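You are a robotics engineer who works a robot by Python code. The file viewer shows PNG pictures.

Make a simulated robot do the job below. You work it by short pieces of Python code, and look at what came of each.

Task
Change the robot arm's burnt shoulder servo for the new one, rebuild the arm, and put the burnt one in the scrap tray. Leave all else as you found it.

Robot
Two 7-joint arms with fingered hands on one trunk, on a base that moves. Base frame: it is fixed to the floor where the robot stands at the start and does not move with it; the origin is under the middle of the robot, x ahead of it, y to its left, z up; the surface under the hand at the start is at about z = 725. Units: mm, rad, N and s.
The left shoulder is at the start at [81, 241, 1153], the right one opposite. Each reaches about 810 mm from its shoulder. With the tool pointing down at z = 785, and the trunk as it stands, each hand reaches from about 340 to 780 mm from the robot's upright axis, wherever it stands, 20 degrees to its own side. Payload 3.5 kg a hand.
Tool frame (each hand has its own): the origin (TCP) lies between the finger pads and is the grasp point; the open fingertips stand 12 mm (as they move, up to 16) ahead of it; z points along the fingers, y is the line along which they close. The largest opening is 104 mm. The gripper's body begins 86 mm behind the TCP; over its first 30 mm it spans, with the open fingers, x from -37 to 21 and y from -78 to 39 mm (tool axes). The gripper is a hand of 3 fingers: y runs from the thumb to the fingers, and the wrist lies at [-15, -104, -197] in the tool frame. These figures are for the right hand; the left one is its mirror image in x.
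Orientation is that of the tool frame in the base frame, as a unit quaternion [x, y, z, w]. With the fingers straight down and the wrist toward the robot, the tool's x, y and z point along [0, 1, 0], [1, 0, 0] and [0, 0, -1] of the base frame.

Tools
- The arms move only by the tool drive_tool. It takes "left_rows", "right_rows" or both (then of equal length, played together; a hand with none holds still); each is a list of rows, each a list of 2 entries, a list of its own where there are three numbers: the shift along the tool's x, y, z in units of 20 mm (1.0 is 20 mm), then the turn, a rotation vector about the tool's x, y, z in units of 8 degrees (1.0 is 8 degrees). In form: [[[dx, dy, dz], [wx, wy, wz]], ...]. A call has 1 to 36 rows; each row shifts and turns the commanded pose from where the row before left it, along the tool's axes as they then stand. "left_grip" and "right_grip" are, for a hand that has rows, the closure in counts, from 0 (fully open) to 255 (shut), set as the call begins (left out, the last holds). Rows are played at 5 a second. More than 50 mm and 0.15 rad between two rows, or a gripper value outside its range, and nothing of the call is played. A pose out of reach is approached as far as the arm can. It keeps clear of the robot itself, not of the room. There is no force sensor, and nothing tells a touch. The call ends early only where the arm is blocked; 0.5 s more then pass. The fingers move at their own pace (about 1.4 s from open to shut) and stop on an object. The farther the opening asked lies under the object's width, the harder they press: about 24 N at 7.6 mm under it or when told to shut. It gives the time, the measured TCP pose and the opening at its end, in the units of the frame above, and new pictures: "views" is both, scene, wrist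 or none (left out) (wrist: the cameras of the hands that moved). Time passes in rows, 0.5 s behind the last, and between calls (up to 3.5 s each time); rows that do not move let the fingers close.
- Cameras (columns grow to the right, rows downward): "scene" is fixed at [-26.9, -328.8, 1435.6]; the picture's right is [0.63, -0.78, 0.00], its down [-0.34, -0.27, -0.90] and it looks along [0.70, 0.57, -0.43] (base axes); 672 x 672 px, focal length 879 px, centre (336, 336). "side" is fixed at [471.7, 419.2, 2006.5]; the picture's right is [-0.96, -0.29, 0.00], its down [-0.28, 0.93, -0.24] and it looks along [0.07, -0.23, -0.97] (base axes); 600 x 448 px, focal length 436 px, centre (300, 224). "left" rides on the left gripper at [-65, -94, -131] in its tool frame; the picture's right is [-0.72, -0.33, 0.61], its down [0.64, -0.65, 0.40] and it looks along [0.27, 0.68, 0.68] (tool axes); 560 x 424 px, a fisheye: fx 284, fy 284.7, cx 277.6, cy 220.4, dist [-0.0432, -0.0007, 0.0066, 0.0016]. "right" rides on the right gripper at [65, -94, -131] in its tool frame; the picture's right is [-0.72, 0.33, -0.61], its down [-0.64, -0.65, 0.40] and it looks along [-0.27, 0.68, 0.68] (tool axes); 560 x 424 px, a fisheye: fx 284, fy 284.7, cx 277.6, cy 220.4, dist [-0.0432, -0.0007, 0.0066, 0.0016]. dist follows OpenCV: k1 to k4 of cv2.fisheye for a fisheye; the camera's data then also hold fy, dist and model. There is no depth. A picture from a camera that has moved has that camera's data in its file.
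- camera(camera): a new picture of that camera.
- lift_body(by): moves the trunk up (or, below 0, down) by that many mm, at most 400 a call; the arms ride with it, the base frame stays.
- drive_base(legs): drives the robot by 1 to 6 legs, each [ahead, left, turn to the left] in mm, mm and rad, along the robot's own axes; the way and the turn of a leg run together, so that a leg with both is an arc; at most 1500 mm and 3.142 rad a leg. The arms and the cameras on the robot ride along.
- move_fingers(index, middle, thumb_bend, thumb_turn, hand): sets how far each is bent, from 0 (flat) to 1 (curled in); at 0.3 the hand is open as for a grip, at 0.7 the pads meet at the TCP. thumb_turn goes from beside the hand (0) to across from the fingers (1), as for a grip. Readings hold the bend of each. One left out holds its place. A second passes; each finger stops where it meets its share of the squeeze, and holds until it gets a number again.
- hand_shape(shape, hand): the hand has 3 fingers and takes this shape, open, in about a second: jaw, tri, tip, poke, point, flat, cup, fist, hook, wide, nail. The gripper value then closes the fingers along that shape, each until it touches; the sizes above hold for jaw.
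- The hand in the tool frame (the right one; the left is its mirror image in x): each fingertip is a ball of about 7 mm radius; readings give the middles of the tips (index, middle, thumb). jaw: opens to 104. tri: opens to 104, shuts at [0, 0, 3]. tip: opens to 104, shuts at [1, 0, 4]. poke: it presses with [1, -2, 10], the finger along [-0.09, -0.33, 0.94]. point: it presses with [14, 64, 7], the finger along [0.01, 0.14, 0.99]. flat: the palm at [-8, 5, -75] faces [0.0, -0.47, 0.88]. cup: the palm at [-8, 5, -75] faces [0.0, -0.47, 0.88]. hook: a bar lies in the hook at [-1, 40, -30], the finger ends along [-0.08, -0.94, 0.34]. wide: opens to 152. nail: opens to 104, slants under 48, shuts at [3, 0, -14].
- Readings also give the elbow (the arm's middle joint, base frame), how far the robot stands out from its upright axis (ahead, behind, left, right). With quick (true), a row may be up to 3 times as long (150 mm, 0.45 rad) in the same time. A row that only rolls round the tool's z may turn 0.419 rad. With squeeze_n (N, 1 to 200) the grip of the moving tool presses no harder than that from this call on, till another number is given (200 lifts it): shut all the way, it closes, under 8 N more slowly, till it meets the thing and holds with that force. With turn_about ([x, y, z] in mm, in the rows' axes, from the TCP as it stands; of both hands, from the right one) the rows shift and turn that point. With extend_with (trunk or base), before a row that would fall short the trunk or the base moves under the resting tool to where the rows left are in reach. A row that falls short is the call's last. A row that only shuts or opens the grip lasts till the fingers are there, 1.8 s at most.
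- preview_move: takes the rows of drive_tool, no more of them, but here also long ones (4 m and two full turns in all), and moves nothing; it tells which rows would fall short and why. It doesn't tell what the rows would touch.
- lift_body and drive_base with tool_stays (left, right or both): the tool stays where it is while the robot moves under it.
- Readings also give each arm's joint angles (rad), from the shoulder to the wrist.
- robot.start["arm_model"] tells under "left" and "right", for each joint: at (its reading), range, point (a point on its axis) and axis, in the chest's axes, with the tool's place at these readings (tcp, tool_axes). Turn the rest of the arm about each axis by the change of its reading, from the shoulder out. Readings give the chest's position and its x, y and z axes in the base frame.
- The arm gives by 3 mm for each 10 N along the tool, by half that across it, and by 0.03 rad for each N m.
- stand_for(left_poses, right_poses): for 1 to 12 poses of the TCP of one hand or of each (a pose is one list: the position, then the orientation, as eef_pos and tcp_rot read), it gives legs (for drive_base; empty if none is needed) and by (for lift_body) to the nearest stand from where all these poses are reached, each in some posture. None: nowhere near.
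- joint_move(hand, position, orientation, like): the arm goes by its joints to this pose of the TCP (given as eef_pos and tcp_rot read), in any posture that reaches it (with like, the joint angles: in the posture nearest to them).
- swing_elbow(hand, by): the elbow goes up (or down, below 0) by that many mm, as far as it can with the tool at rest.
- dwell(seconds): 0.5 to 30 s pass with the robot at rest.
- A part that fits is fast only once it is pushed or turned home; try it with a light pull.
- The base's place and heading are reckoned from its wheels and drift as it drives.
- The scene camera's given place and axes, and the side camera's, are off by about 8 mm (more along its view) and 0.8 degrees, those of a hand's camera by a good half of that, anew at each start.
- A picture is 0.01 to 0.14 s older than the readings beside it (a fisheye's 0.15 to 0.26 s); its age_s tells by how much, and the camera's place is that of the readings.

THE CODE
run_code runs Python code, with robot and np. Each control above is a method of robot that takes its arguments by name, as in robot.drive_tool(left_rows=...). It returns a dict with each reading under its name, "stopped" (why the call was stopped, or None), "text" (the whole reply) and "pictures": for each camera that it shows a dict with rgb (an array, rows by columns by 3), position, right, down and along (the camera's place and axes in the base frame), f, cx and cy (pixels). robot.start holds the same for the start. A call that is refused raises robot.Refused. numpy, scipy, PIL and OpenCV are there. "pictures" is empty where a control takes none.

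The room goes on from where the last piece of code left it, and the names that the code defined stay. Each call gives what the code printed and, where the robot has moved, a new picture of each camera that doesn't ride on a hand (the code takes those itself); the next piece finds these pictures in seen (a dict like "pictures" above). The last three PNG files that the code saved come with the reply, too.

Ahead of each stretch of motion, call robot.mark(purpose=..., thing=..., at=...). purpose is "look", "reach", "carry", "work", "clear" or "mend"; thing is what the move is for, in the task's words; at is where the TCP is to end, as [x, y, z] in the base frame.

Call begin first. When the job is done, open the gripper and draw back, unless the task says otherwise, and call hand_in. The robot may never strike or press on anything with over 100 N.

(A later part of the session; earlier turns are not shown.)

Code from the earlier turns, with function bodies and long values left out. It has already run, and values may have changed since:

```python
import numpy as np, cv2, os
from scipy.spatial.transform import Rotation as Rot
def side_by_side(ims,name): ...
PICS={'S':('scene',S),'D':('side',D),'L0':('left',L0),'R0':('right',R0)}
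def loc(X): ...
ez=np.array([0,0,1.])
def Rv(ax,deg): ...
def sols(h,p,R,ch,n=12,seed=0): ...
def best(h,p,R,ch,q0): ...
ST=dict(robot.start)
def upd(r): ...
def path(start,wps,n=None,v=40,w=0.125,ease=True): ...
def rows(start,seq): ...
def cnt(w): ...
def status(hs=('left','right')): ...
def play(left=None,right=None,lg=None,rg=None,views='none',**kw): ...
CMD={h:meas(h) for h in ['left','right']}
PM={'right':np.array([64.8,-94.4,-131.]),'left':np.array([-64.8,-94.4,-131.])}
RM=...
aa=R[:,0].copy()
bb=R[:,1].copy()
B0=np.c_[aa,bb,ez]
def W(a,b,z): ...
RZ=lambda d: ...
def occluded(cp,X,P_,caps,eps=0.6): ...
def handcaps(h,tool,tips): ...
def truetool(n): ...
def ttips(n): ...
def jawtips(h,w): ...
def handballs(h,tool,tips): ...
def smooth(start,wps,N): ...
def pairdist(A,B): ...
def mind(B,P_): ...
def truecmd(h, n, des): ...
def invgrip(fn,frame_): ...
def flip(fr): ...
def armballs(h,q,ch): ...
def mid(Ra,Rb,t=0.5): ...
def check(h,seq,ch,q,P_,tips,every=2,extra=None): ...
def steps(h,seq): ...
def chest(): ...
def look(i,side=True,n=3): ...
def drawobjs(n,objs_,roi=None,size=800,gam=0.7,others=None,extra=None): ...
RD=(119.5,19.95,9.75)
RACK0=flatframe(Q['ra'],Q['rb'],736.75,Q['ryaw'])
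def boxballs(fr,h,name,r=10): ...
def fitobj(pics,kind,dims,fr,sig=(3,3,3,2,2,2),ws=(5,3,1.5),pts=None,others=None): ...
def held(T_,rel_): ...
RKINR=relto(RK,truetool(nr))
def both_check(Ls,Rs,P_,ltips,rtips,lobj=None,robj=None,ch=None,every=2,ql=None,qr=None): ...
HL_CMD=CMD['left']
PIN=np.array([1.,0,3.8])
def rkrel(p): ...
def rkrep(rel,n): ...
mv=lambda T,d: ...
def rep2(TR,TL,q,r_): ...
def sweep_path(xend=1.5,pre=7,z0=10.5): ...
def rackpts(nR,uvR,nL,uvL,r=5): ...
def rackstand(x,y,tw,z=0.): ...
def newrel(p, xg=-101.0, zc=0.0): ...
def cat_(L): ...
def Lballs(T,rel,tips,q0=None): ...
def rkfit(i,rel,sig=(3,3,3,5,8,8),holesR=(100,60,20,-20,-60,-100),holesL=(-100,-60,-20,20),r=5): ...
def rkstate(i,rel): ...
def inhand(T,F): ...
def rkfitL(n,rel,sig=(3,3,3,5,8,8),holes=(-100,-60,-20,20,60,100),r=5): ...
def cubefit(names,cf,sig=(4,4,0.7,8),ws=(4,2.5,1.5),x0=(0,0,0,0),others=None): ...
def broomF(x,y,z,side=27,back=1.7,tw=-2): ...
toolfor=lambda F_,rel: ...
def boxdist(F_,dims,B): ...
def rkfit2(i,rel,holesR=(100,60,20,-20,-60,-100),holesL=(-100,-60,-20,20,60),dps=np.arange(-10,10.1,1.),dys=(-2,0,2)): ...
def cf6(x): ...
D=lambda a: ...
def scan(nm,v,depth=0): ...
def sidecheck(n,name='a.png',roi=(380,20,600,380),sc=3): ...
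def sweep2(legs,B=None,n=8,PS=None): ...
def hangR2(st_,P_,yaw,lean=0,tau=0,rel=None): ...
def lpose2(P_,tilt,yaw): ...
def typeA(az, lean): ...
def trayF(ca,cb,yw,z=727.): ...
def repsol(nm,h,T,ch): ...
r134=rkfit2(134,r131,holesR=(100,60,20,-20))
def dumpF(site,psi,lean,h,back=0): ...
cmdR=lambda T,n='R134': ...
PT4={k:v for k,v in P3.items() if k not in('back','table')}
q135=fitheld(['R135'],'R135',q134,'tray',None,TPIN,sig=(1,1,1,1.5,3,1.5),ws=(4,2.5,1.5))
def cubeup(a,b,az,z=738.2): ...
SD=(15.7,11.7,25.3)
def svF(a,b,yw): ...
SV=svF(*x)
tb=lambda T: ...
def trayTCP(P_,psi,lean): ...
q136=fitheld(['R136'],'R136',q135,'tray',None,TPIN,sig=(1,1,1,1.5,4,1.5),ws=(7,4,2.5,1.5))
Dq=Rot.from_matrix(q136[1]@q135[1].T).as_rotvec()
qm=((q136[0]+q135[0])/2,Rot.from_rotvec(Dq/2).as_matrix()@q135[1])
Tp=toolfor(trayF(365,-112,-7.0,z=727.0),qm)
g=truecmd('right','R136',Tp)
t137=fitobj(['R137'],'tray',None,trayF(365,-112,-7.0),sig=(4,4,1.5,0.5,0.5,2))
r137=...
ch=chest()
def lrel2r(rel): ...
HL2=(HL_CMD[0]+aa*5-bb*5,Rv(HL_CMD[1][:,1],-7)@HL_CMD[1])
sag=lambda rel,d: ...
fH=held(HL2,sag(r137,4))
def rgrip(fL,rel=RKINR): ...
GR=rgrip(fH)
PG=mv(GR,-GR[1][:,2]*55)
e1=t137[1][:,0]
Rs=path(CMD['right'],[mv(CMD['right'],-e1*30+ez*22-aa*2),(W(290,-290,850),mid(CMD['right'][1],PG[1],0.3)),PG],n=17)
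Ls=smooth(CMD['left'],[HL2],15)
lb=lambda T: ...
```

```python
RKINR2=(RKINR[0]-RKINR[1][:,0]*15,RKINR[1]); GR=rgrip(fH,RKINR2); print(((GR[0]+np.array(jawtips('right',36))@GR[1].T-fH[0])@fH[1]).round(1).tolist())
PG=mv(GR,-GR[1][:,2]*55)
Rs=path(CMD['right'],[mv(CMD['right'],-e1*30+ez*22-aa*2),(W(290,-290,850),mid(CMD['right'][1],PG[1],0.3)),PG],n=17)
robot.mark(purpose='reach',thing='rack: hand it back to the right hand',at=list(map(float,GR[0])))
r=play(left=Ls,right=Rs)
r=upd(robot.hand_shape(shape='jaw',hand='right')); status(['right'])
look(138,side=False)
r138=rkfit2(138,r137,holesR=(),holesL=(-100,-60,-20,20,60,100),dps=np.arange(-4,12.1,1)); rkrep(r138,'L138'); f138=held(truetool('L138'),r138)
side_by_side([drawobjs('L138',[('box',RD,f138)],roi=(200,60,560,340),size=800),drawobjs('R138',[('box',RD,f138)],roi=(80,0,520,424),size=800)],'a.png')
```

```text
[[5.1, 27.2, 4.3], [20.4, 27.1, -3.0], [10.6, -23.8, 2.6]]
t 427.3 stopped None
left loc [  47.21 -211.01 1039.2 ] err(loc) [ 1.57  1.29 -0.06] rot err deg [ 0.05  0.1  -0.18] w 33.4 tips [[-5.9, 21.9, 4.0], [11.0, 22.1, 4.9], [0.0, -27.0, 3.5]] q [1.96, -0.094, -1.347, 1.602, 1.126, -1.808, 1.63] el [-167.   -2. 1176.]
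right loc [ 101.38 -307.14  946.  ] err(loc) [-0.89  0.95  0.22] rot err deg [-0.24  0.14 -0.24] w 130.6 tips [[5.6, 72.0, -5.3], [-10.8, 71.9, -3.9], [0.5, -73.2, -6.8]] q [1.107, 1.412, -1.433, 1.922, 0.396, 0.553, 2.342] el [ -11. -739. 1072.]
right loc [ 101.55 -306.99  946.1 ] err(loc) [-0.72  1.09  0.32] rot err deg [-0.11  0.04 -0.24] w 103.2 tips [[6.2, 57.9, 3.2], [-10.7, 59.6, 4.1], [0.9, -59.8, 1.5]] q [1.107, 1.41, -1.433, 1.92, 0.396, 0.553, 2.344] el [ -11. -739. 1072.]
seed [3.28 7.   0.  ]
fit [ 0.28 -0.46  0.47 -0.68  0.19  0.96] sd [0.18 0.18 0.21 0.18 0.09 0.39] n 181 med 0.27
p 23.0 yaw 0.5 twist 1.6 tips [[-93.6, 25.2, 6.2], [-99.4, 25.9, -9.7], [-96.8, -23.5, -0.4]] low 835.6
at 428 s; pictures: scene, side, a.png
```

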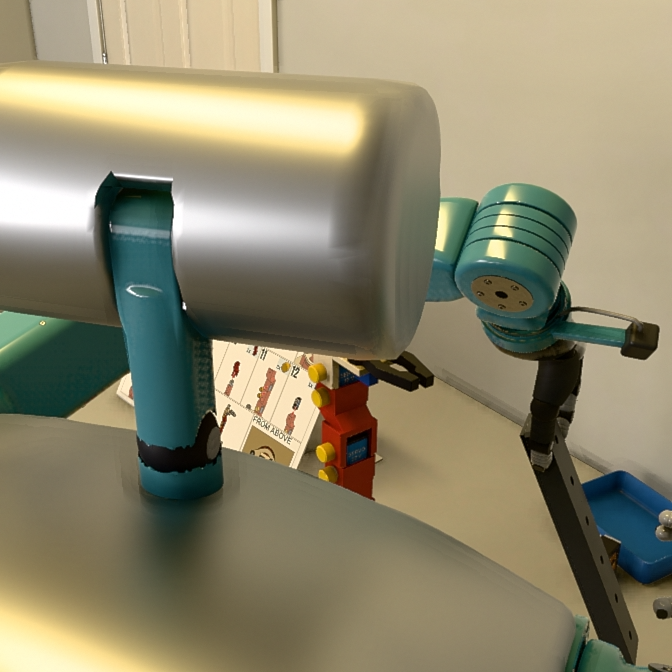

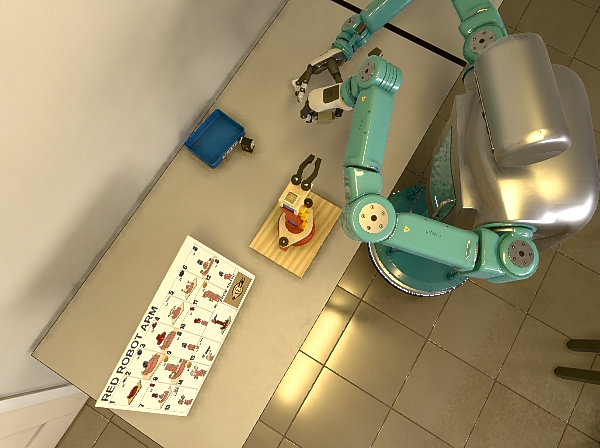

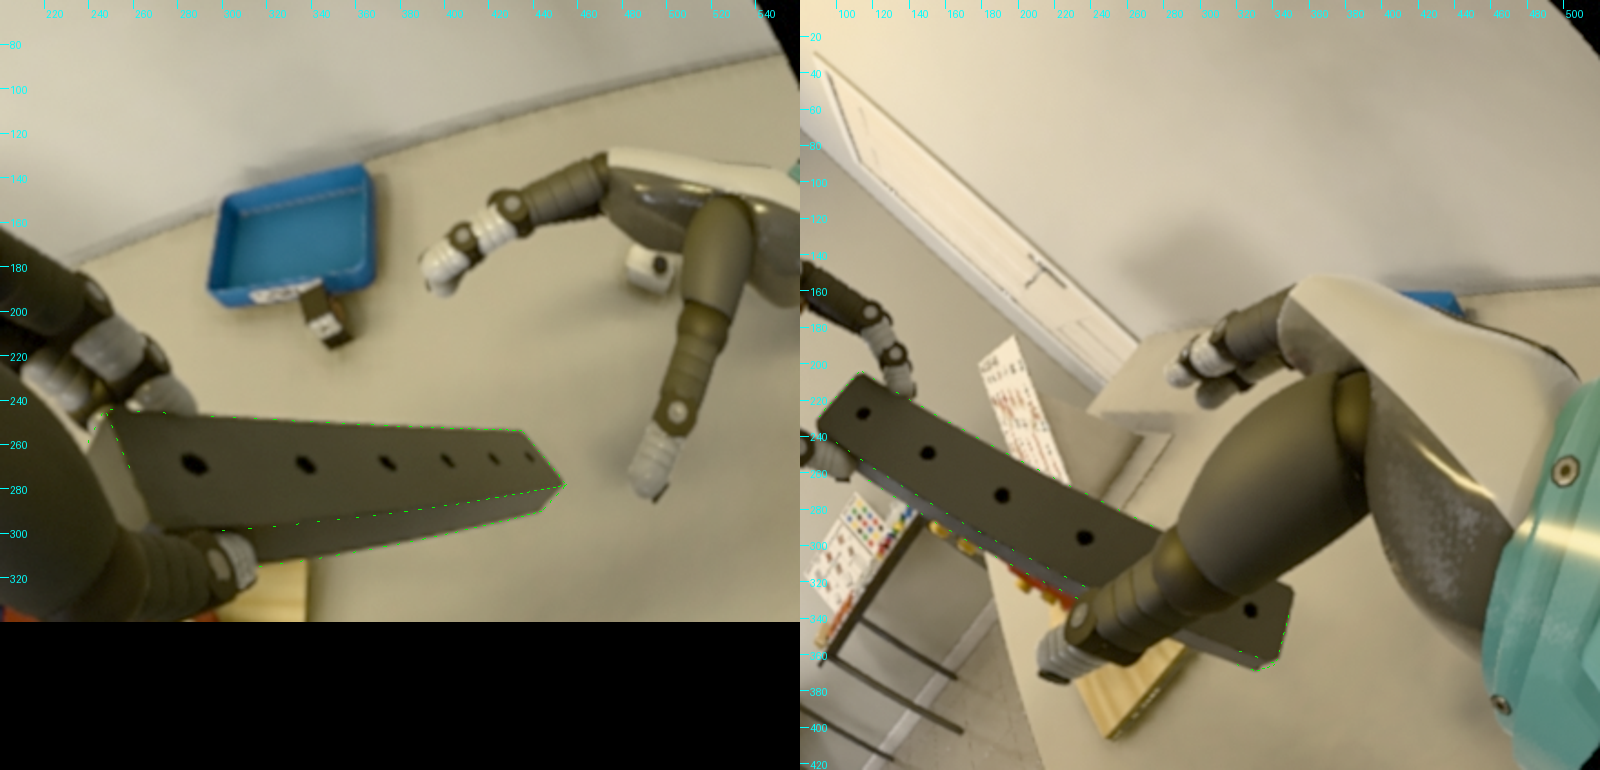

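```python
RKINR2=(RKINR[0]-RKINR[1][:,0]*15+np.array([0,0.7,0])-RKINR[1][:,2]*0.8,RKINR[1]); GR=rgrip(f138,RKINR2); print(((GR[0]+np.array(jawtips('right',36))@GR[1].T-f138[0])@f138[1]).round(1).tolist())
g=truecmd('right','R138',GR); Rs=smooth(CMD['right'],[g],6); print(steps('right',Rs))
assert robot.preview_move(right_rows=rows(CMD['right'],Rs))['text'].startswith('every')
r=play(right=Rs,rg=cnt(66))
look(139,side=False)
r139=rkfit2(139,r138,holesR=(-100,-60,-20),holesL=(-100,-60,-20,20),dps=np.arange(-2,5.1,1)); rkrep(r139,'L139'); f139=held(truetool('L139'),r139)
print(((ttips('R139')-f139[0])@f139[1]).round(1).tolist())
side_by_side([drawobjs('L139',[('box',RD,f139)],roi=(200,60,560,380),size=800),drawobjs('R139',[('box',RD,f139)],roi=(80,100,480,424),size=800)],'a.png')
```

```text
[[5.1, 26.5, 5.1], [20.4, 26.4, -2.2], [10.6, -24.5, 3.4]]
(np.float64(14.2), np.float64(0.014))
t 429.9 stopped None
right loc [  70.58 -256.6   941.1 ] err(loc) [0.08 2.15 1.42] rot err deg [-0.07  0.16  0.06] w 66.0 tips [[6.5, 39.6, 4.4], [-10.7, 40.4, 4.1], [-0.6, -41.4, 3.1]] q [0.972, 1.295, -1.333, 2.019, 0.637, 0.407, 2.054] el [  -4. -722. 1047.]
seed [4.65 0.   0.  ]
fit [ 0.28  1.51  0.27  1.06  0.24 -0.98] sd [0.16 0.17 0.16 0.16 0.11 0.35] n 150 med 0.22
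p 22.8 yaw -0.1 twist 2.9 tips [[-93.8, 24.3, 7.0], [-99.7, 24.6, -8.9], [-96.9, -23.8, -0.2]] low 834.7
[[2.9, 41.8, 5.9], [18.6, 42.8, -1.1], [10.0, -39.1, 2.4]]
at 430 s; pictures: scene, side, a.png
```

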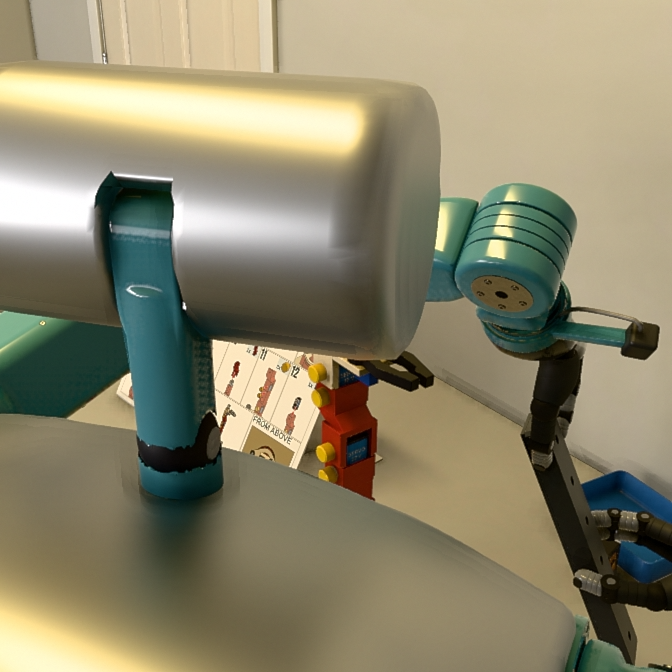

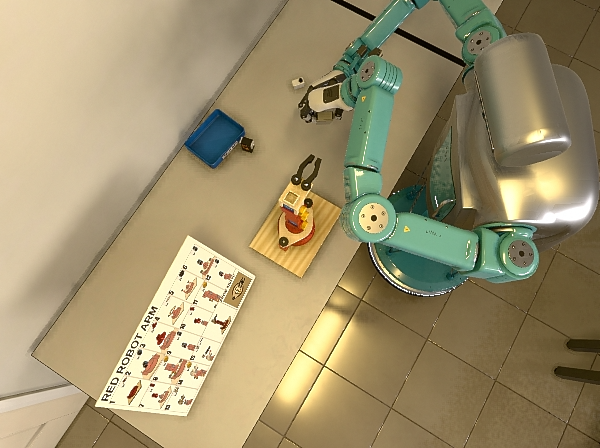

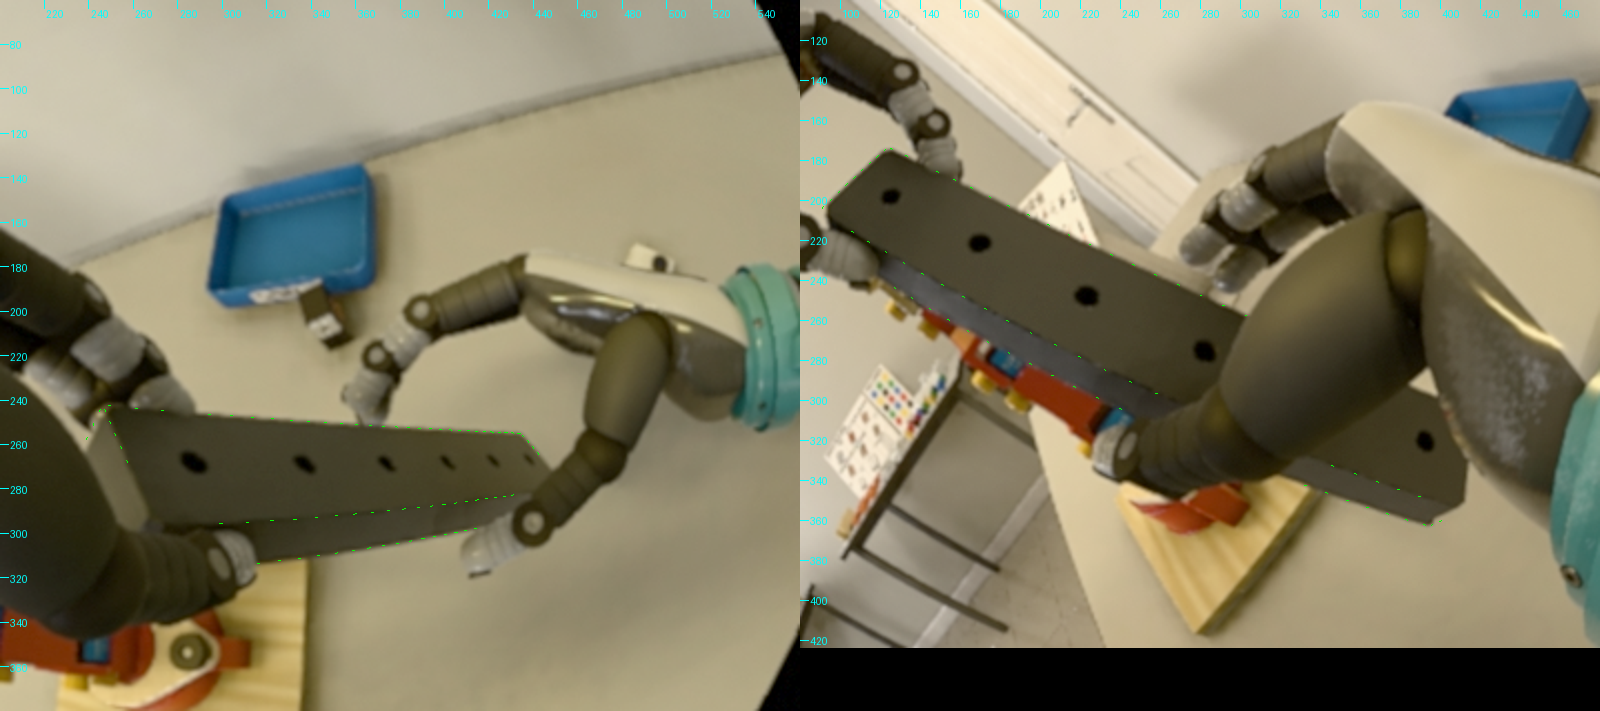

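```python
g=mv(CMD['right'],-f139[1][:,2]*1.0)
r=play(right=[g,g],rg=cnt(28),squeeze_n=20)
assert 28<ST['right_gripper_width']<42
robot.mark(purpose='clear',thing='rack: left hand lets go',at=list(map(float,CMD['left'][0]+ez*60)))
r=play(left=[CMD['left']]*2,lg=cnt(72))
look(140,side=False)
fL=fitobj(['R140','L140'],'box',RD,f139,sig=(2,2,2,3,3,3)); RKR=inhand(truetool('R140'),flip(fL)); print(RKR,((ttips('R140')-fL[0])@fL[1]).round(1).tolist(),((ttips('L140')-fL[0])@fL[1]).round(1).tolist())
side_by_side([drawobjs('L140',[('box',RD,fL)],roi=(200,60,560,380),size=800),drawobjs('R140',[('box',RD,fL)],roi=(80,100,480,424),size=800)],'a.png')
```

```text
t 432.2 stopped None
right loc [  70.53 -256.82  940.  ] err(loc) [0.54 1.18 0.75] rot err deg [-0.09  0.28 -0.05] w 32.9 tips [[6.1, 22.0, 4.2], [-11.1, 22.5, 4.1], [0.1, -27.3, 2.8]] q [0.967, 1.293, -1.332, 2.019, 0.642, 0.405, 2.047] el [  -0. -719. 1044.]
t 434.0 stopped None
left loc [  47.28 -210.89 1039.1 ] err(loc) [ 1.64  1.41 -0.16] rot err deg [-0.11  0.08 -0.18] w 72.3 tips [[-6.2, 43.3, 4.4], [10.7, 42.7, 3.6], [0.1, -44.6, 3.0]] q [1.958, -0.094, -1.347, 1.604, 1.126, -1.806, 1.63] el [-167.   -2. 1176.]
fit [-1.35  0.15 -0.68 -0.38 -1.85  0.23] sd [0.08 0.36 0.21 0.23 0.16 0.37] n 130 med 0.17
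(array([ 7.42, -2.48, 10.72]), array([[ 0.89,  0.01,  0.45],
       [-0.02,  1.  ,  0.01],
       [ 0.45,  0.02, -0.89]])) [[3.8, 24.7, 5.6], [20.0, 24.6, -2.1], [10.9, -25.0, 3.1]] [[-92.5, 48.2, 11.1], [-100.1, 48.4, -4.1], [-98.3, -39.3, 2.1]]
at 434 s; pictures: scene, side, a.png
```

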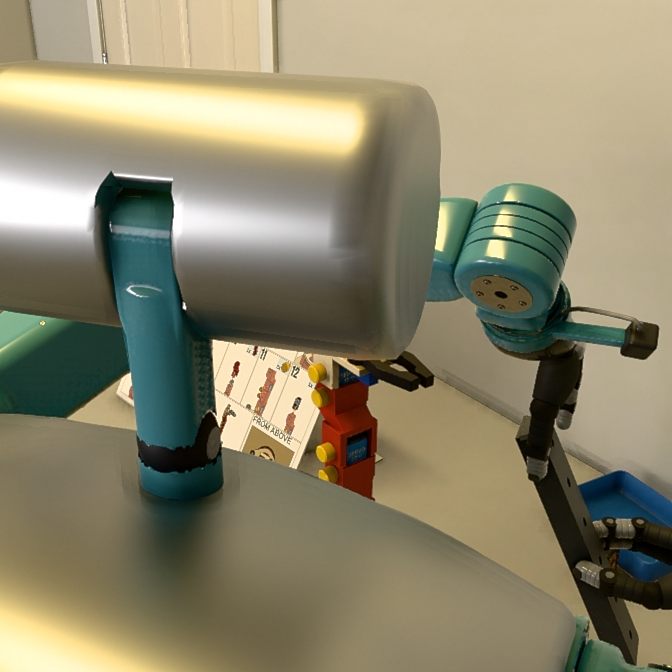

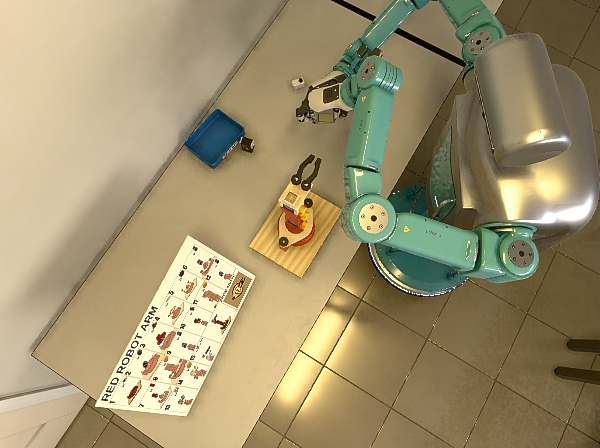

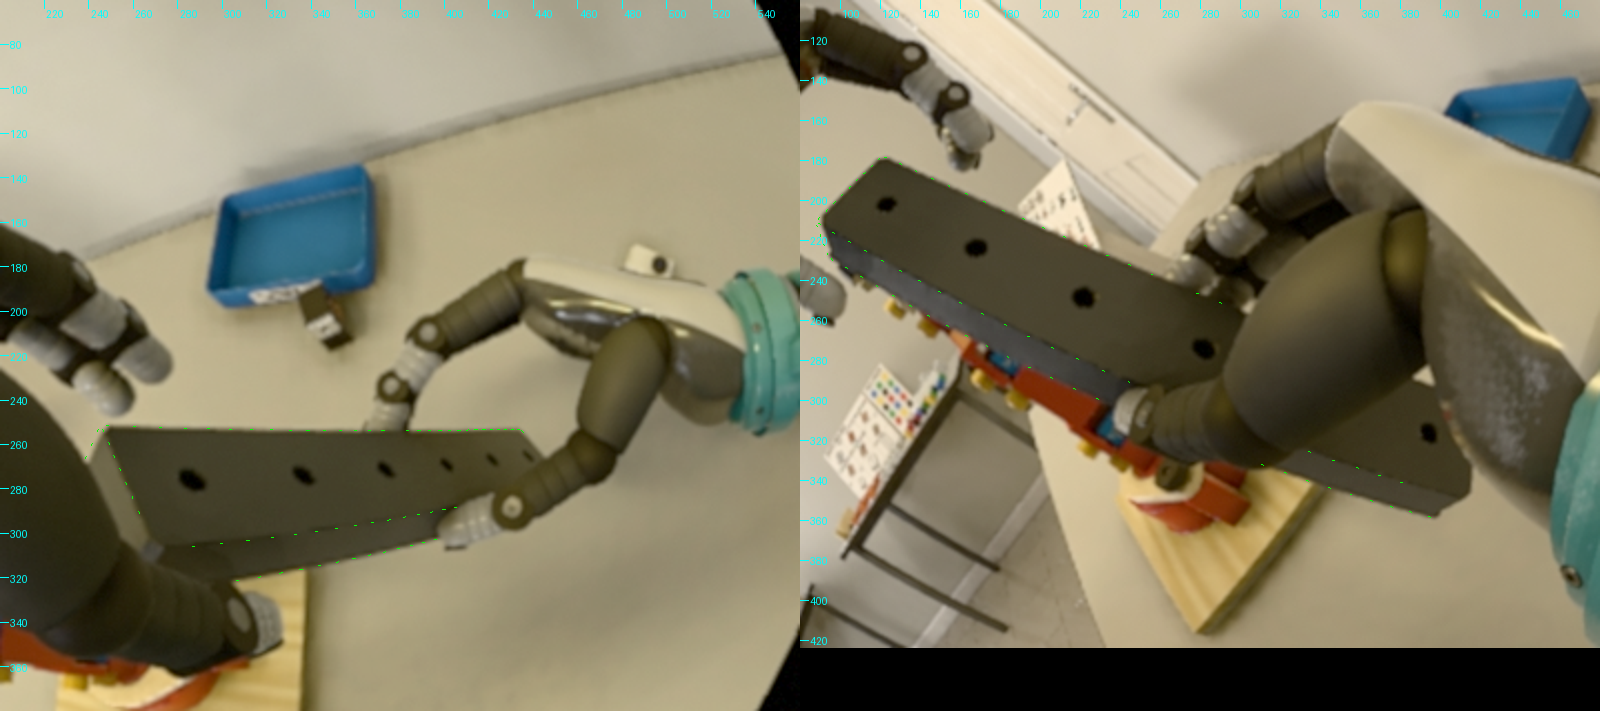

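```python
ch=chest(); SOCK=W(0,14,1078)
TINS=(W(0,14,1092),typeA(0,-45)); qs=sols('right',*TINS,ch,n=12)
for s in qs: print(s[0].round(2),round(s[1],2),loc(s[2]).round(),loc(s[3]).round())
```

```text
[ 2.22  0.12 -1.66  1.82 -2.14  1.36 -0.52] 0.52 [  27. -382. 1246.] [-104. -136. 1221.]
[ 1.69  0.03 -1.15  1.82  0.59 -1.77  2.22] 0.24 [  39. -347. 1106.] [-104. -136. 1221.]
[ 2.81 -0.12 -2.24  1.82 -1.78  0.71 -0.22] 0.15 [-100. -376. 1366.] [-104. -136. 1221.]
at 434 s; pictures: none, as the robot has not moved
```

```python
RBI=cat_([handballs('right',TINS,jawtips('right',22)),armballs('right',qs[0][0],ch)])
rs=np.random.RandomState(1); res=[]; c0=PICS['L140'][1]; Rl0=CMD['left'][1]
tipsL=jawtips('left',72); PT5=dict(PT4); PT5['top']=('box',W(0,14,1080),B0,np.array([16,16,18.]))
for it in range(6000):
    az=rs.uniform(105,185); el=rs.uniform(12,32); d=rs.uniform(140,200)
    cp=SOCK+d*(B0@Rv(ez,az))[:,0]*np.cos(np.radians(el))+ez*d*np.sin(np.radians(el))
    R=Rot.from_rotvec(rs.normal(0,0.6,3)).as_matrix()@Rl0; T=(cp-R@PM['left'],R)
    Rcam=R@RM['left']; v=(SOCK-cp)@Rcam/d
    if v[2]<0.72: continue
    th=np.arccos(v[2]); uv=np.array([277.6,220.4])+284*th*v[:2]/np.hypot(*v[:2])
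    if not(50<uv[0]<510 and 45<uv[1]<380): continue
    X=SOCK+np.array([[i,j,k] for i in(-22,22) for j in(-22,22) for k in(-10,25)])
    if occluded(cp,X,{},handcaps('left',T,tipsL)).any(): continue
    hb=handballs('left',T,tipsL); c1=mind(hb,PT5)[0]
    if c1<45: continue
    c2=pairdist(hb,RBI)[0]
    if c2<45: continue
    res.append((Rot.from_matrix(R@Rl0.T).magnitude(),az,el,d,T,c1,c2,uv))
res.sort(key=lambda r:r[0]); print(len(res)); keep=[]
for r_ in res[:70]:
    q,m,e=best('left',*r_[4],ch,np.array(ST['left_joint angles']))
    if m>0.1:
        ab=armballs('left',q,ch); keep.append(r_); print(len(keep)-1,'rot %.0f az %.0f el %.0f d %.0f'%(np.degrees(r_[0]),*r_[1:4]),loc(r_[4][0]).round(),r_[5],r_[6],r_[7].round(),q.round(1),round(m,2),e.round(),mind(ab,PT5)[0],pairdist(ab,RBI)[0])
```

```text
66 [368.  99.] [ 1.6  1.  -1.1  2.   1.3 -1.3  0.8] 0.54 [-409.  212. 1102.] 109 105
12 rot 20 az 176 el 27 d 157 [-92.  78. 991.] 65 63 [389.  47.] [ 1.6  1.1 -1.1  2.2  1.4 -1.4  1.3] 0.35 [-441.  215. 1106.] 127 107
13 rot 20 az 154 el 26 d 162 [ -48.  127. 1004.] 94 98 [446.  83.] [ 1.5  1.1 -1.   1.9  1.4 -1.2  0.8] 0.59 [-435.  213. 1090.] 139 141
14 rot 21 az 163 el 28 d 173 [ -83.  100. 1003.] 72 84 [384.  58.] [ 1.6  1.1 -1.1  2.   1.5 -1.3  0.8] 0.53 [-438.  214. 1102.] 138 135
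15 rot 21 az 181 el 19 d 193 [ -84.  116. 1043.] 89 94 [400.  93.] [ 1.6  1.2 -1.   2.4  1.  -1.3  1.1] 0.15 [-473.  214. 1107.] 159 112
16 rot 21 az 184 el 15 d 186 [ -82.  109. 1029.] 77 82 [369.  75.] [ 1.5  1.2 -1.1  2.4  0.9 -1.3  1.1] 0.12 [-463.  214. 1102.] 148 107
17 rot 21 az 175 el 26 d 156 [ -51.  103. 1017.] 67 70 [419. 118.] [ 1.5  1.1 -1.   2.2  1.1 -1.2  1.2] 0.3 [-448.  214. 1091.] 127 113
18 rot 21 az 180 el 18 d 190 [ -79.   94. 1020.] 69 81 [374.  95.] [ 1.4  1.2 -1.   2.3  1.  -1.2  1.2] 0.17 [-480.  213. 1095.] 151 122
19 rot 22 az 167 el 31 d 163 [ -44.  100. 1027.] 65 68 [410. 137.] [ 1.5  1.1 -1.   2.1  1.3 -1.2  1. ] 0.45 [-437.  214. 1095.] 128 119
20 rot 22 az 183 el 29 d 192 [ -89.  114. 1060.] 97 62 [449. 140.] [ 1.7  1.2 -1.1  2.4  1.  -1.5  1.4] 0.14 [-461.  215. 1119.] 165 101
21 rot 23 az 164 el 28 d 156 [-74.  99. 993.] 78 78 [435.  76.] [ 1.5  1.1 -1.1  2.1  1.4 -1.3  1.1] 0.44 [-446.  214. 1096.] 133 130
22 rot 23 az 184 el 15 d 173 [ -69.  111. 1031.] 65 68 [340.  66.] [ 1.6  1.1 -1.1  2.3  0.9 -1.4  0.9] 0.21 [-435.  215. 1111.] 129 87
23 rot 23 az 179 el 30 d 187 [ -79.   94. 1040.] 50 55 [312.  87.] [ 1.8  1.  -1.2  2.1  1.4 -1.4  0.7] 0.44 [-413.  212. 1133.] 130 80
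24 rot 23 az 162 el 24 d 179 [ -60.  114. 1014.] 85 99 [415.  98.] [ 1.4  1.2 -1.   2.   1.4 -1.1  0.9] 0.46 [-460.  213. 1089.] 148 147
25 rot 23 az 175 el 27 d 153 [ -62.  117. 1020.] 77 65 [464. 121.] [ 1.5  1.1 -1.1  2.3  1.  -1.4  1.4] 0.26 [-449.  214. 1097.] 133 107
26 rot 24 az 176 el 24 d 156 [ -36.  109. 1035.] 66 73 [415. 135.] [ 1.5  1.1 -1.   2.2  0.9 -1.2  1.1] 0.3 [-444.  213. 1090.] 124 107
27 rot 24 az 173 el 22 d 168 [ -49.   99. 1019.] 58 63 [338.  88.] [ 1.6  1.1 -1.   2.1  1.3 -1.2  0.7] 0.44 [-430.  214. 1099.] 120 108
28 rot 25 az 175 el 32 d 174 [ -45.  131. 1076.] 87 60 [463. 166.] [ 1.6  1.1 -1.   2.2  0.9 -1.3  1.1] 0.29 [-445.  215. 1108.] 147 99
29 rot 25 az 179 el 17 d 142 [ -32.  121. 1029.] 74 77 [416. 101.] [ 1.5  1.1 -1.   2.3  0.8 -1.2  1.2] 0.26 [-436.  213. 1084.] 115 101
30 rot 25 az 184 el 29 d 144 [ -50.  121. 1042.] 53 50 [337.  60.] [ 1.9  0.9 -1.3  2.   1.1 -1.6  0.7] 0.46 [-377.  205. 1148.] 100 40
31 rot 25 az 168 el 24 d 171 [ -39.  135. 1049.] 95 89 [439. 117.] [ 1.5  1.2 -1.   2.1  1.  -1.1  0.9] 0.37 [-455.  214. 1096.] 143 123
32 rot 26 az 171 el 21 d 185 [ -56.  114. 1036.] 74 79 [371.  99.] [ 1.5  1.2 -1.   2.1  1.2 -1.1  0.7] 0.36 [-457.  214. 1098.] 143 120
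33 rot 26 az 174 el 26 d 190 [ -85.   94. 1023.] 78 81 [419. 121.] [ 1.5  1.2 -1.   2.3  1.2 -1.2  1.3] 0.23 [-484.  212. 1098.] 158 130
34 rot 26 az 184 el 25 d 171 [ -53.   95. 1042.] 60 69 [404. 151.] [ 1.5  1.1 -1.   2.3  0.9 -1.3  1.3] 0.18 [-451.  214. 1093.] 135 99
35 rot 26 az 163 el 16 d 186 [-89. 104. 982.] 81 117 [414.  51.] [ 1.3  1.3 -0.9  2.1  1.4 -1.1  1. ] 0.39 [-489.  211. 1084.] 157 159
36 rot 26 az 169 el 25 d 196 [ -82.   81. 1017.] 50 75 [354.  99.] [ 1.4  1.2 -0.9  2.1  1.5 -1.1  0.9] 0.39 [-469.  213. 1092.] 150 136
37 rot 26 az 177 el 16 d 176 [ -53.  109. 1030.] 68 72 [365.  96.] [ 1.5  1.2 -1.   2.2  1.  -1.1  0.9] 0.27 [-460.  214. 1093.] 135 113
38 rot 27 az 170 el 22 d 166 [ -38.  144. 1057.] 100 89 [448. 106.] [ 1.5  1.1 -1.   2.2  0.9 -1.2  0.9] 0.33 [-452.  214. 1098.] 141 115
39 rot 27 az 164 el 27 d 192 [ -90.  103. 1013.] 87 93 [438. 109.] [ 1.4  1.3 -0.9  2.2  1.4 -1.2  1.2] 0.34 [-486.  212. 1096.] 165 150
40 rot 28 az 171 el 32 d 197 [ -53.  140. 1095.] 103 75 [467. 167.] [ 1.6  1.2 -0.9  2.2  1.  -1.2  1. ] 0.31 [-462.  215. 1112.] 169 114
41 rot 28 az 177 el 21 d 198 [ -76.  129. 1062.] 84 89 [379.  82.] [ 1.6  1.2 -1.   2.3  1.  -1.3  0.8] 0.24 [-458.  215. 1116.] 158 102
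42 rot 28 az 160 el 26 d 140 [-27. 100. 998.] 57 68 [346.  67.] [ 1.6  0.9 -1.1  1.8  1.4 -1.3  0.5] 0.69 [-390.  208. 1093.] 99 103
43 rot 28 az 164 el 15 d 184 [ -50.  127. 1019.] 90 96 [390.  78.] [ 1.4  1.2 -0.9  2.1  1.2 -1.   0.7] 0.41 [-473.  212. 1087.] 149 148
44 rot 28 az 173 el 14 d 181 [ -55.   89. 1008.] 54 68 [344.  95.] [ 1.4  1.2 -0.9  2.2  1.2 -1.   0.8] 0.32 [-473.  212. 1082.] 134 132
45 rot 29 az 176 el 25 d 198 [ -84.   69. 1021.] 47 74 [367. 119.] [ 1.4  1.2 -0.9  2.3  1.3 -1.1  1.2] 0.24 [-486.  212. 1092.] 154 130
46 rot 29 az 143 el 27 d 177 [ -58.  126. 1000.] 91 119 [445.  86.] [ 1.5  1.  -1.   1.8  1.6 -1.3  0.6] 0.71 [-423.  212. 1085.] 154 156
47 rot 29 az 183 el 29 d 194 [ -88.   74. 1034.] 64 64 [402. 141.] [ 1.5  1.2 -1.   2.4  1.1 -1.3  1.5] 0.13 [-472.  214. 1103.] 158 110
48 rot 29 az 171 el 25 d 169 [ -64.  116. 1021.] 78 79 [466. 139.] [ 1.4  1.2 -1.   2.3  1.  -1.2  1.4] 0.23 [-474.  213. 1089.] 147 130
49 rot 29 az 154 el 22 d 173 [-74. 105. 985.] 78 112 [433.  71.] [ 1.4  1.2 -0.9  2.   1.5 -1.2  0.9] 0.54 [-459.  212. 1080.] 148 151
50 rot 29 az 177 el 31 d 152 [-95.  58. 991.] 54 51 [395.  59.] [ 1.6  1.1 -1.1  2.2  1.4 -1.4  1.5] 0.33 [-437.  214. 1106.] 123 100
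51 rot 29 az 180 el 17 d 164 [ -48.  128. 1051.] 81 87 [410.  97.] [ 1.5  1.1 -1.   2.3  0.7 -1.3  1. ] 0.2 [-448.  214. 1096.] 133 99
52 rot 30 az 164 el 31 d 184 [ -56.   87. 1031.] 46 60 [339. 119.] [ 1.6  1.  -1.   1.9  1.6 -1.3  0.5] 0.59 [-420.  213. 1098.] 131 122
53 rot 30 az 163 el 21 d 177 [ -42.  143. 1040.] 95 104 [476. 141.] [ 1.4  1.2 -0.9  2.2  1.  -1.   1.1] 0.35 [-483.  212. 1087.] 156 150
54 rot 30 az 173 el 12 d 197 [-89. 111. 999.] 96 119 [435.  88.] [ 1.2  1.4 -0.9  2.4  0.9 -1.   1.4] 0.14 [-524.  205. 1092.] 168 164
55 rot 30 az 165 el 26 d 147 [ -36.  122. 1015.] 66 79 [485. 157.] [ 1.4  1.1 -1.   2.2  1.  -1.1  1.4] 0.34 [-455.  212. 1078.] 129 127
56 rot 30 az 145 el 24 d 144 [-15. 114. 991.] 73 95 [418.  76.] [ 1.5  0.9 -1.   1.7  1.5 -1.2  0.4] 0.79 [-391.  206. 1074.] 120 123
57 rot 31 az 164 el 19 d 179 [ -63.  114. 1004.] 83 108 [452. 117.] [ 1.3  1.3 -0.9  2.2  1.2 -1.   1.2] 0.33 [-493.  210. 1083.] 153 154
58 rot 31 az 153 el 29 d 185 [ -50.  105. 1023.] 67 88 [390. 119.] [ 1.5  1.1 -0.9  1.8  1.6 -1.2  0.6] 0.66 [-429.  212. 1084.] 146 148
59 rot 31 az 159 el 18 d 183 [ -57.  115. 1002.] 71 86 [346.  58.] [ 1.4  1.1 -1.   1.9  1.5 -1.2  0.4] 0.58 [-440.  213. 1084.] 140 141
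60 rot 31 az 150 el 24 d 184 [ -32.  131. 1025.] 92 103 [421. 109.] [ 1.4  1.1 -0.9  1.8  1.5 -1.1  0.4] 0.67 [-435.  212. 1079.] 153 156
61 rot 31 az 160 el 15 d 165 [ -24.  151. 1035.] 100 106 [423.  64.] [ 1.4  1.1 -1.   2.1  1.1 -1.   0.6] 0.45 [-452.  213. 1087.] 139 139
62 rot 32 az 155 el 16 d 187 [-59. 113. 992.] 74 100 [376.  62.] [ 1.3  1.1 -0.9  1.9  1.6 -1.1  0.5] 0.6 [-455.  211. 1072.] 151 153
63 rot 32 az 164 el 16 d 199 [-77. 101. 999.] 58 78 [315.  61.] [ 1.4  1.2 -0.9  2.   1.5 -1.1  0.4] 0.48 [-463.  213. 1085.] 147 147
64 rot 32 az 146 el 24 d 175 [ -13.  139. 1028.] 92 114 [463. 136.] [ 1.4  1.1 -0.9  1.8  1.5 -1.   0.5] 0.68 [-434.  211. 1072.] 151 154
65 rot 32 az 147 el 28 d 185 [ -30.  139. 1031.] 89 114 [483. 174.] [ 1.4  1.1 -0.9  1.9  1.4 -1.   0.8] 0.61 [-454.  212. 1078.] 162 164
66 rot 32 az 172 el 25 d 165 [ -41.   74. 1016.] 45 71 [380. 146.] [ 1.4  1.1 -0.9  2.2  1.2 -1.   1.2] 0.35 [-458.  212. 1075.] 125 122
67 rot 32 az 162 el 13 d 194 [ -57.  129. 1013.] 97 117 [437. 108.] [ 1.3  1.3 -0.9  2.2  1.2 -0.8  1. ] 0.36 [-507.  208. 1086.] 164 167
68 rot 32 az 174 el 15 d 151 [-60.  67. 970.] 50 90 [400.  65.] [ 1.3  1.2 -1.   2.2  1.1 -1.1  1.4] 0.28 [-467.  210. 1065.] 118 122
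69 rot 32 az 176 el 13 d 163 [-76.  83. 975.] 71 100 [432.  69.] [ 1.2  1.2 -0.9  2.3  1.  -1.1  1.6] 0.17 [-484.  209. 1072.] 136 137
at 434 s; pictures: none, as the robot has not moved
```

```python
LV=mv(keep[56][4],-aa*12+bb*6); print(loc(LV[0]),(B0.T@LV[1]).round(2).tolist())
L0_=CMD['left']
Ls=path(L0_,[mv(L0_,ez*32-aa*8),(W(-85,-175,1075),mid(L0_[1],LV[1],0.2)),(W(-135,-30,1045),mid(L0_[1],LV[1],0.5)),(W(-100,95,1012),mid(L0_[1],LV[1],0.85)),LV],n=22)
rb=lambda T:boxballs(held(T,RKR),RD,'rack')
Thome=invgrip(lambda T:held(T,RKR),RACK0); print(loc(Thome[0]),(B0.T@Thome[1]).round(2).tolist())
Tn=truetool('R140')
sT=[Tn]+path(Tn,[(W(120,-245,905),mid(Tn[1],Thome[1],0.2)),(W(180,-130,835),mid(Tn[1],Thome[1],0.75)),(Thome[0]+ez*45-bb*18,Thome[1]),mv(Thome,ez*10)],n=21)
Rs=[truecmd('right','R140',T) for T in sT]
both_check(Ls,Rs,PT5,jawtips('left',72),ST['right_fingertips'],None,rb,every=1)
print(robot.preview_move(left_rows=rows(CMD['left'],Ls),right_rows=rows(CMD['right'],Rs))['text'].split('\n')[0][:300],steps('left',Ls),steps('right',Rs))
```

```text
[-27.38 119.64 991.2 ] [[-0.11, 0.99, 0.04], [0.92, 0.12, -0.36], [-0.37, -0.0, -0.93]]
[192.79  -1.81 743.03] [[0.03, 1.0, 0.03], [0.89, -0.04, 0.45], [0.45, 0.01, -0.89]]
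0 L [  45. -212. 1047.] [ 2.  -0.1 -1.4  1.6  1.2 -1.8  1.6] e0 (80, 'jaws', 'middle') | R [  70. -258.  939.] [ 1.   1.3 -1.3  2.   0.6  0.4  2. ] e0 (92, 'jaws', 'rack') | pair (12, 'thumb', 'rack')
1 L [  40. -212. 1069.] [ 2.1 -0.1 -1.4  1.6  1.2 -1.8  1.6] e0 (79, 'jaws', 'middle') | R [  74. -257.  936.] [ 1.   1.3 -1.3  2.   0.6  0.4  2. ] e0 (91, 'jaws', 'rack') | pair (18, 'middle', 'rack')
2 L [  25. -211. 1073.] [ 2.1 -0.  -1.4  1.7  1.3 -1.8  1.7] e0 (72, 'jaws', 'middle') | R [  87. -255.  928.] [ 1.   1.3 -1.4  2.   0.6  0.4  2.1] e0 (91, 'jaws', 'rack') | pair (21, 'index', 'rack')
3 L [  -2. -208. 1074.] [ 2.1  0.  -1.4  1.8  1.4 -1.8  1.8] e0 (60, 'jaws', 'middle') | R [ 102. -251.  918.] [ 1.1  1.3 -1.4  2.   0.6  0.3  2.1] e0 (94, 'jaws', 'rack') | pair (41, 'index', 'rack')
4 L [ -36. -201. 1074.] [ 2.2  0.1 -1.4  2.   1.4 -1.7  1.8] e0 (53, 'jaws', 'middle') | R [ 116. -248.  908.] [ 1.1  1.3 -1.4  1.9  0.6  0.2  2.1] e0 (99, 'jaws', 'rack') | pair (81, 'index', 'rack')
5 L [ -66. -190. 1075.] [ 2.2  0.2 -1.4  2.1  1.5 -1.7  1.9] e0 (44, 'jaws', 'middle') | R [ 128. -244.  899.] [ 1.2  1.2 -1.5  1.9  0.6  0.1  2.1] e0 (107, 'jaws', 'rack') | pair (122, 'index', 'rack')
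6 L [ -84. -176. 1075.] [ 2.2  0.3 -1.4  2.2  1.5 -1.7  1.9] e0 (35, 'jaws', 'middle') | R [ 138. -237.  891.] [ 1.2  1.2 -1.5  1.9  0.6  0.   2. ] e0 (116, 'jaws', 'rack') | pair (154, 'index', 'rack')
7 L [ -93. -157. 1074.] [ 2.2  0.4 -1.4  2.2  1.5 -1.6  1.9] e0 (26, 'jaws', 'middle') | R [ 146. -227.  883.] [ 1.2  1.2 -1.4  1.9  0.7 -0.1  2. ] e0 (127, 'burnt', 'middle') | pair (176, 'index', 'rack')
8 L [-102. -134. 1070.] [ 2.2  0.5 -1.4  2.3  1.5 -1.6  1.8] e0 (24, 'jaws', 'index') | R [ 153. -215.  876.] [ 1.2  1.1 -1.3  1.9  0.7 -0.2  1.9] e0 (114, 'burnt', 'middle') | pair (196, 'index', 'rack')
9 L [-112. -108. 1064.] [ 2.2  0.6 -1.3  2.4  1.5 -1.6  1.7] e0 (28, 'jaws', 'index') | R [ 159. -202.  869.] [ 1.1  1.1 -1.3  1.9  0.7 -0.4  1.9] e0 (101, 'burnt', 'middle') | pair (215, 'index', 'rack')
10 L [-120.  -81. 1058.] [ 2.1  0.7 -1.3  2.4  1.5 -1.5  1.6] e0 (37, 'jaws', 'index') | R [ 164. -187.  862.] [ 1.1  1.  -1.2  1.9  0.6 -0.5  1.9] e0 (88, 'burnt', 'middle') | pair (233, 'index', 'rack')
11 L [-129.  -54. 1051.] [ 2.1  0.9 -1.3  2.5  1.5 -1.5  1.5] e0 (44, 'jaws', 'index') | R [ 169. -170.  854.] [ 1.1  0.9 -1.1  1.9  0.6 -0.7  1.8] e0 (77, 'burnt', 'middle') | pair (249, 'index', 'cam')
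12 L [-135.  -29. 1045.] [ 2.   1.  -1.3  2.5  1.5 -1.4  1.4] e0 (51, 'brack', 'index') | R [ 173. -154.  847.] [ 1.1  0.8 -1.1  1.8  0.5 -0.8  1.8] e0 (67, 'burnt', 'middle') | pair (248, 'index', 'cam')
13 L [-138.   -2. 1039.] [ 1.9  1.1 -1.3  2.4  1.5 -1.4  1.2] e0 (46, 'wup', 'index') | R [ 178. -137.  839.] [ 1.1  0.7 -1.1  1.8  0.5 -0.9  1.8] e0 (57, 'burnt', 'middle') | pair (247, 'index', 'cam')
14 L [-135.   28. 1032.] [ 1.9  1.2 -1.2  2.4  1.5 -1.3  1.1] e0 (44, 'wup', 'index') | R [ 182. -120.  831.] [ 1.1  0.6 -1.1  1.7  0.4 -1.   1.8] e0 (50, 'burnt', 'middle') | pair (245, 'index', 'cam')
15 L [-127.   57. 1026.] [ 1.8  1.3 -1.2  2.3  1.5 -1.2  0.9] e0 (50, 'wup', 'index') | R [186. -97. 823.] [ 1.1  0.5 -1.1  1.6  0.4 -1.1  1.8] e0 (45, 'burnt', 'rack') | pair (235, 'index', 'cam')
16 L [-115.   81. 1019.] [ 1.7  1.3 -1.2  2.2  1.6 -1.2  0.7] e0 (60, 'wfork', 'index') | R [189. -71. 815.] [ 1.1  0.4 -1.1  1.5  0.3 -1.1  1.7] e0 (38, 'burnt', 'rack') | pair (217, 'index', 'cam')
17 L [-100.   95. 1012.] [ 1.7  1.2 -1.2  2.1  1.6 -1.1  0.6] e0 (64, 'wfork', 'index') | R [191. -47. 806.] [ 1.1  0.3 -1.1  1.4  0.3 -1.2  1.7] e0 (35, 'burnt', 'rack') | pair (191, 'index', 'cam')
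18 L [ -81.  103. 1005.] [ 1.6  1.2 -1.2  2.   1.6 -1.1  0.6] e0 (66, 'wfork', 'index') | R [192. -27. 794.] [ 1.2  0.1 -1.1  1.2  0.2 -1.2  1.7] e0 (37, 'burnt', 'rack') | pair (161, 'index', 'cam')
19 L [-56. 112. 998.] [ 1.6  1.1 -1.2  1.9  1.6 -1.1  0.5] e0 (72, 'wsock', 'index') | R [192. -13. 778.] [ 1.2  0.1 -1.1  1.1  0.2 -1.1  1.7] e0 (42, 'burnt', 'rack') | pair (141, 'index', 'cam')
20 L [-35. 118. 993.] [ 1.6  1.  -1.1  1.8  1.6 -1.1  0.4] e0 (77, 'wsock', 'index') | R [192.  -5. 760.] [ 1.2  0.  -1.1  1.   0.2 -1.1  1.7] e0 (44, 'chF2', 'cam') | pair (134, 'index', 'cam')
21 L [-27. 120. 991.] [ 1.6  1.  -1.1  1.7  1.6 -1.1  0.4] e0 (79, 'wsock', 'index') | R [192.  -3. 754.] [ 1.1 -0.  -1.1  0.9  0.1 -1.   1.7] e0 (46, 'chF2', 'cam') | pair (132, 'index', 'cam')
every row is in reach (np.float64(34.0), np.float64(0.037)) (np.float64(26.8), np.float64(0.075))
at 434 s; pictures: scene, side
```

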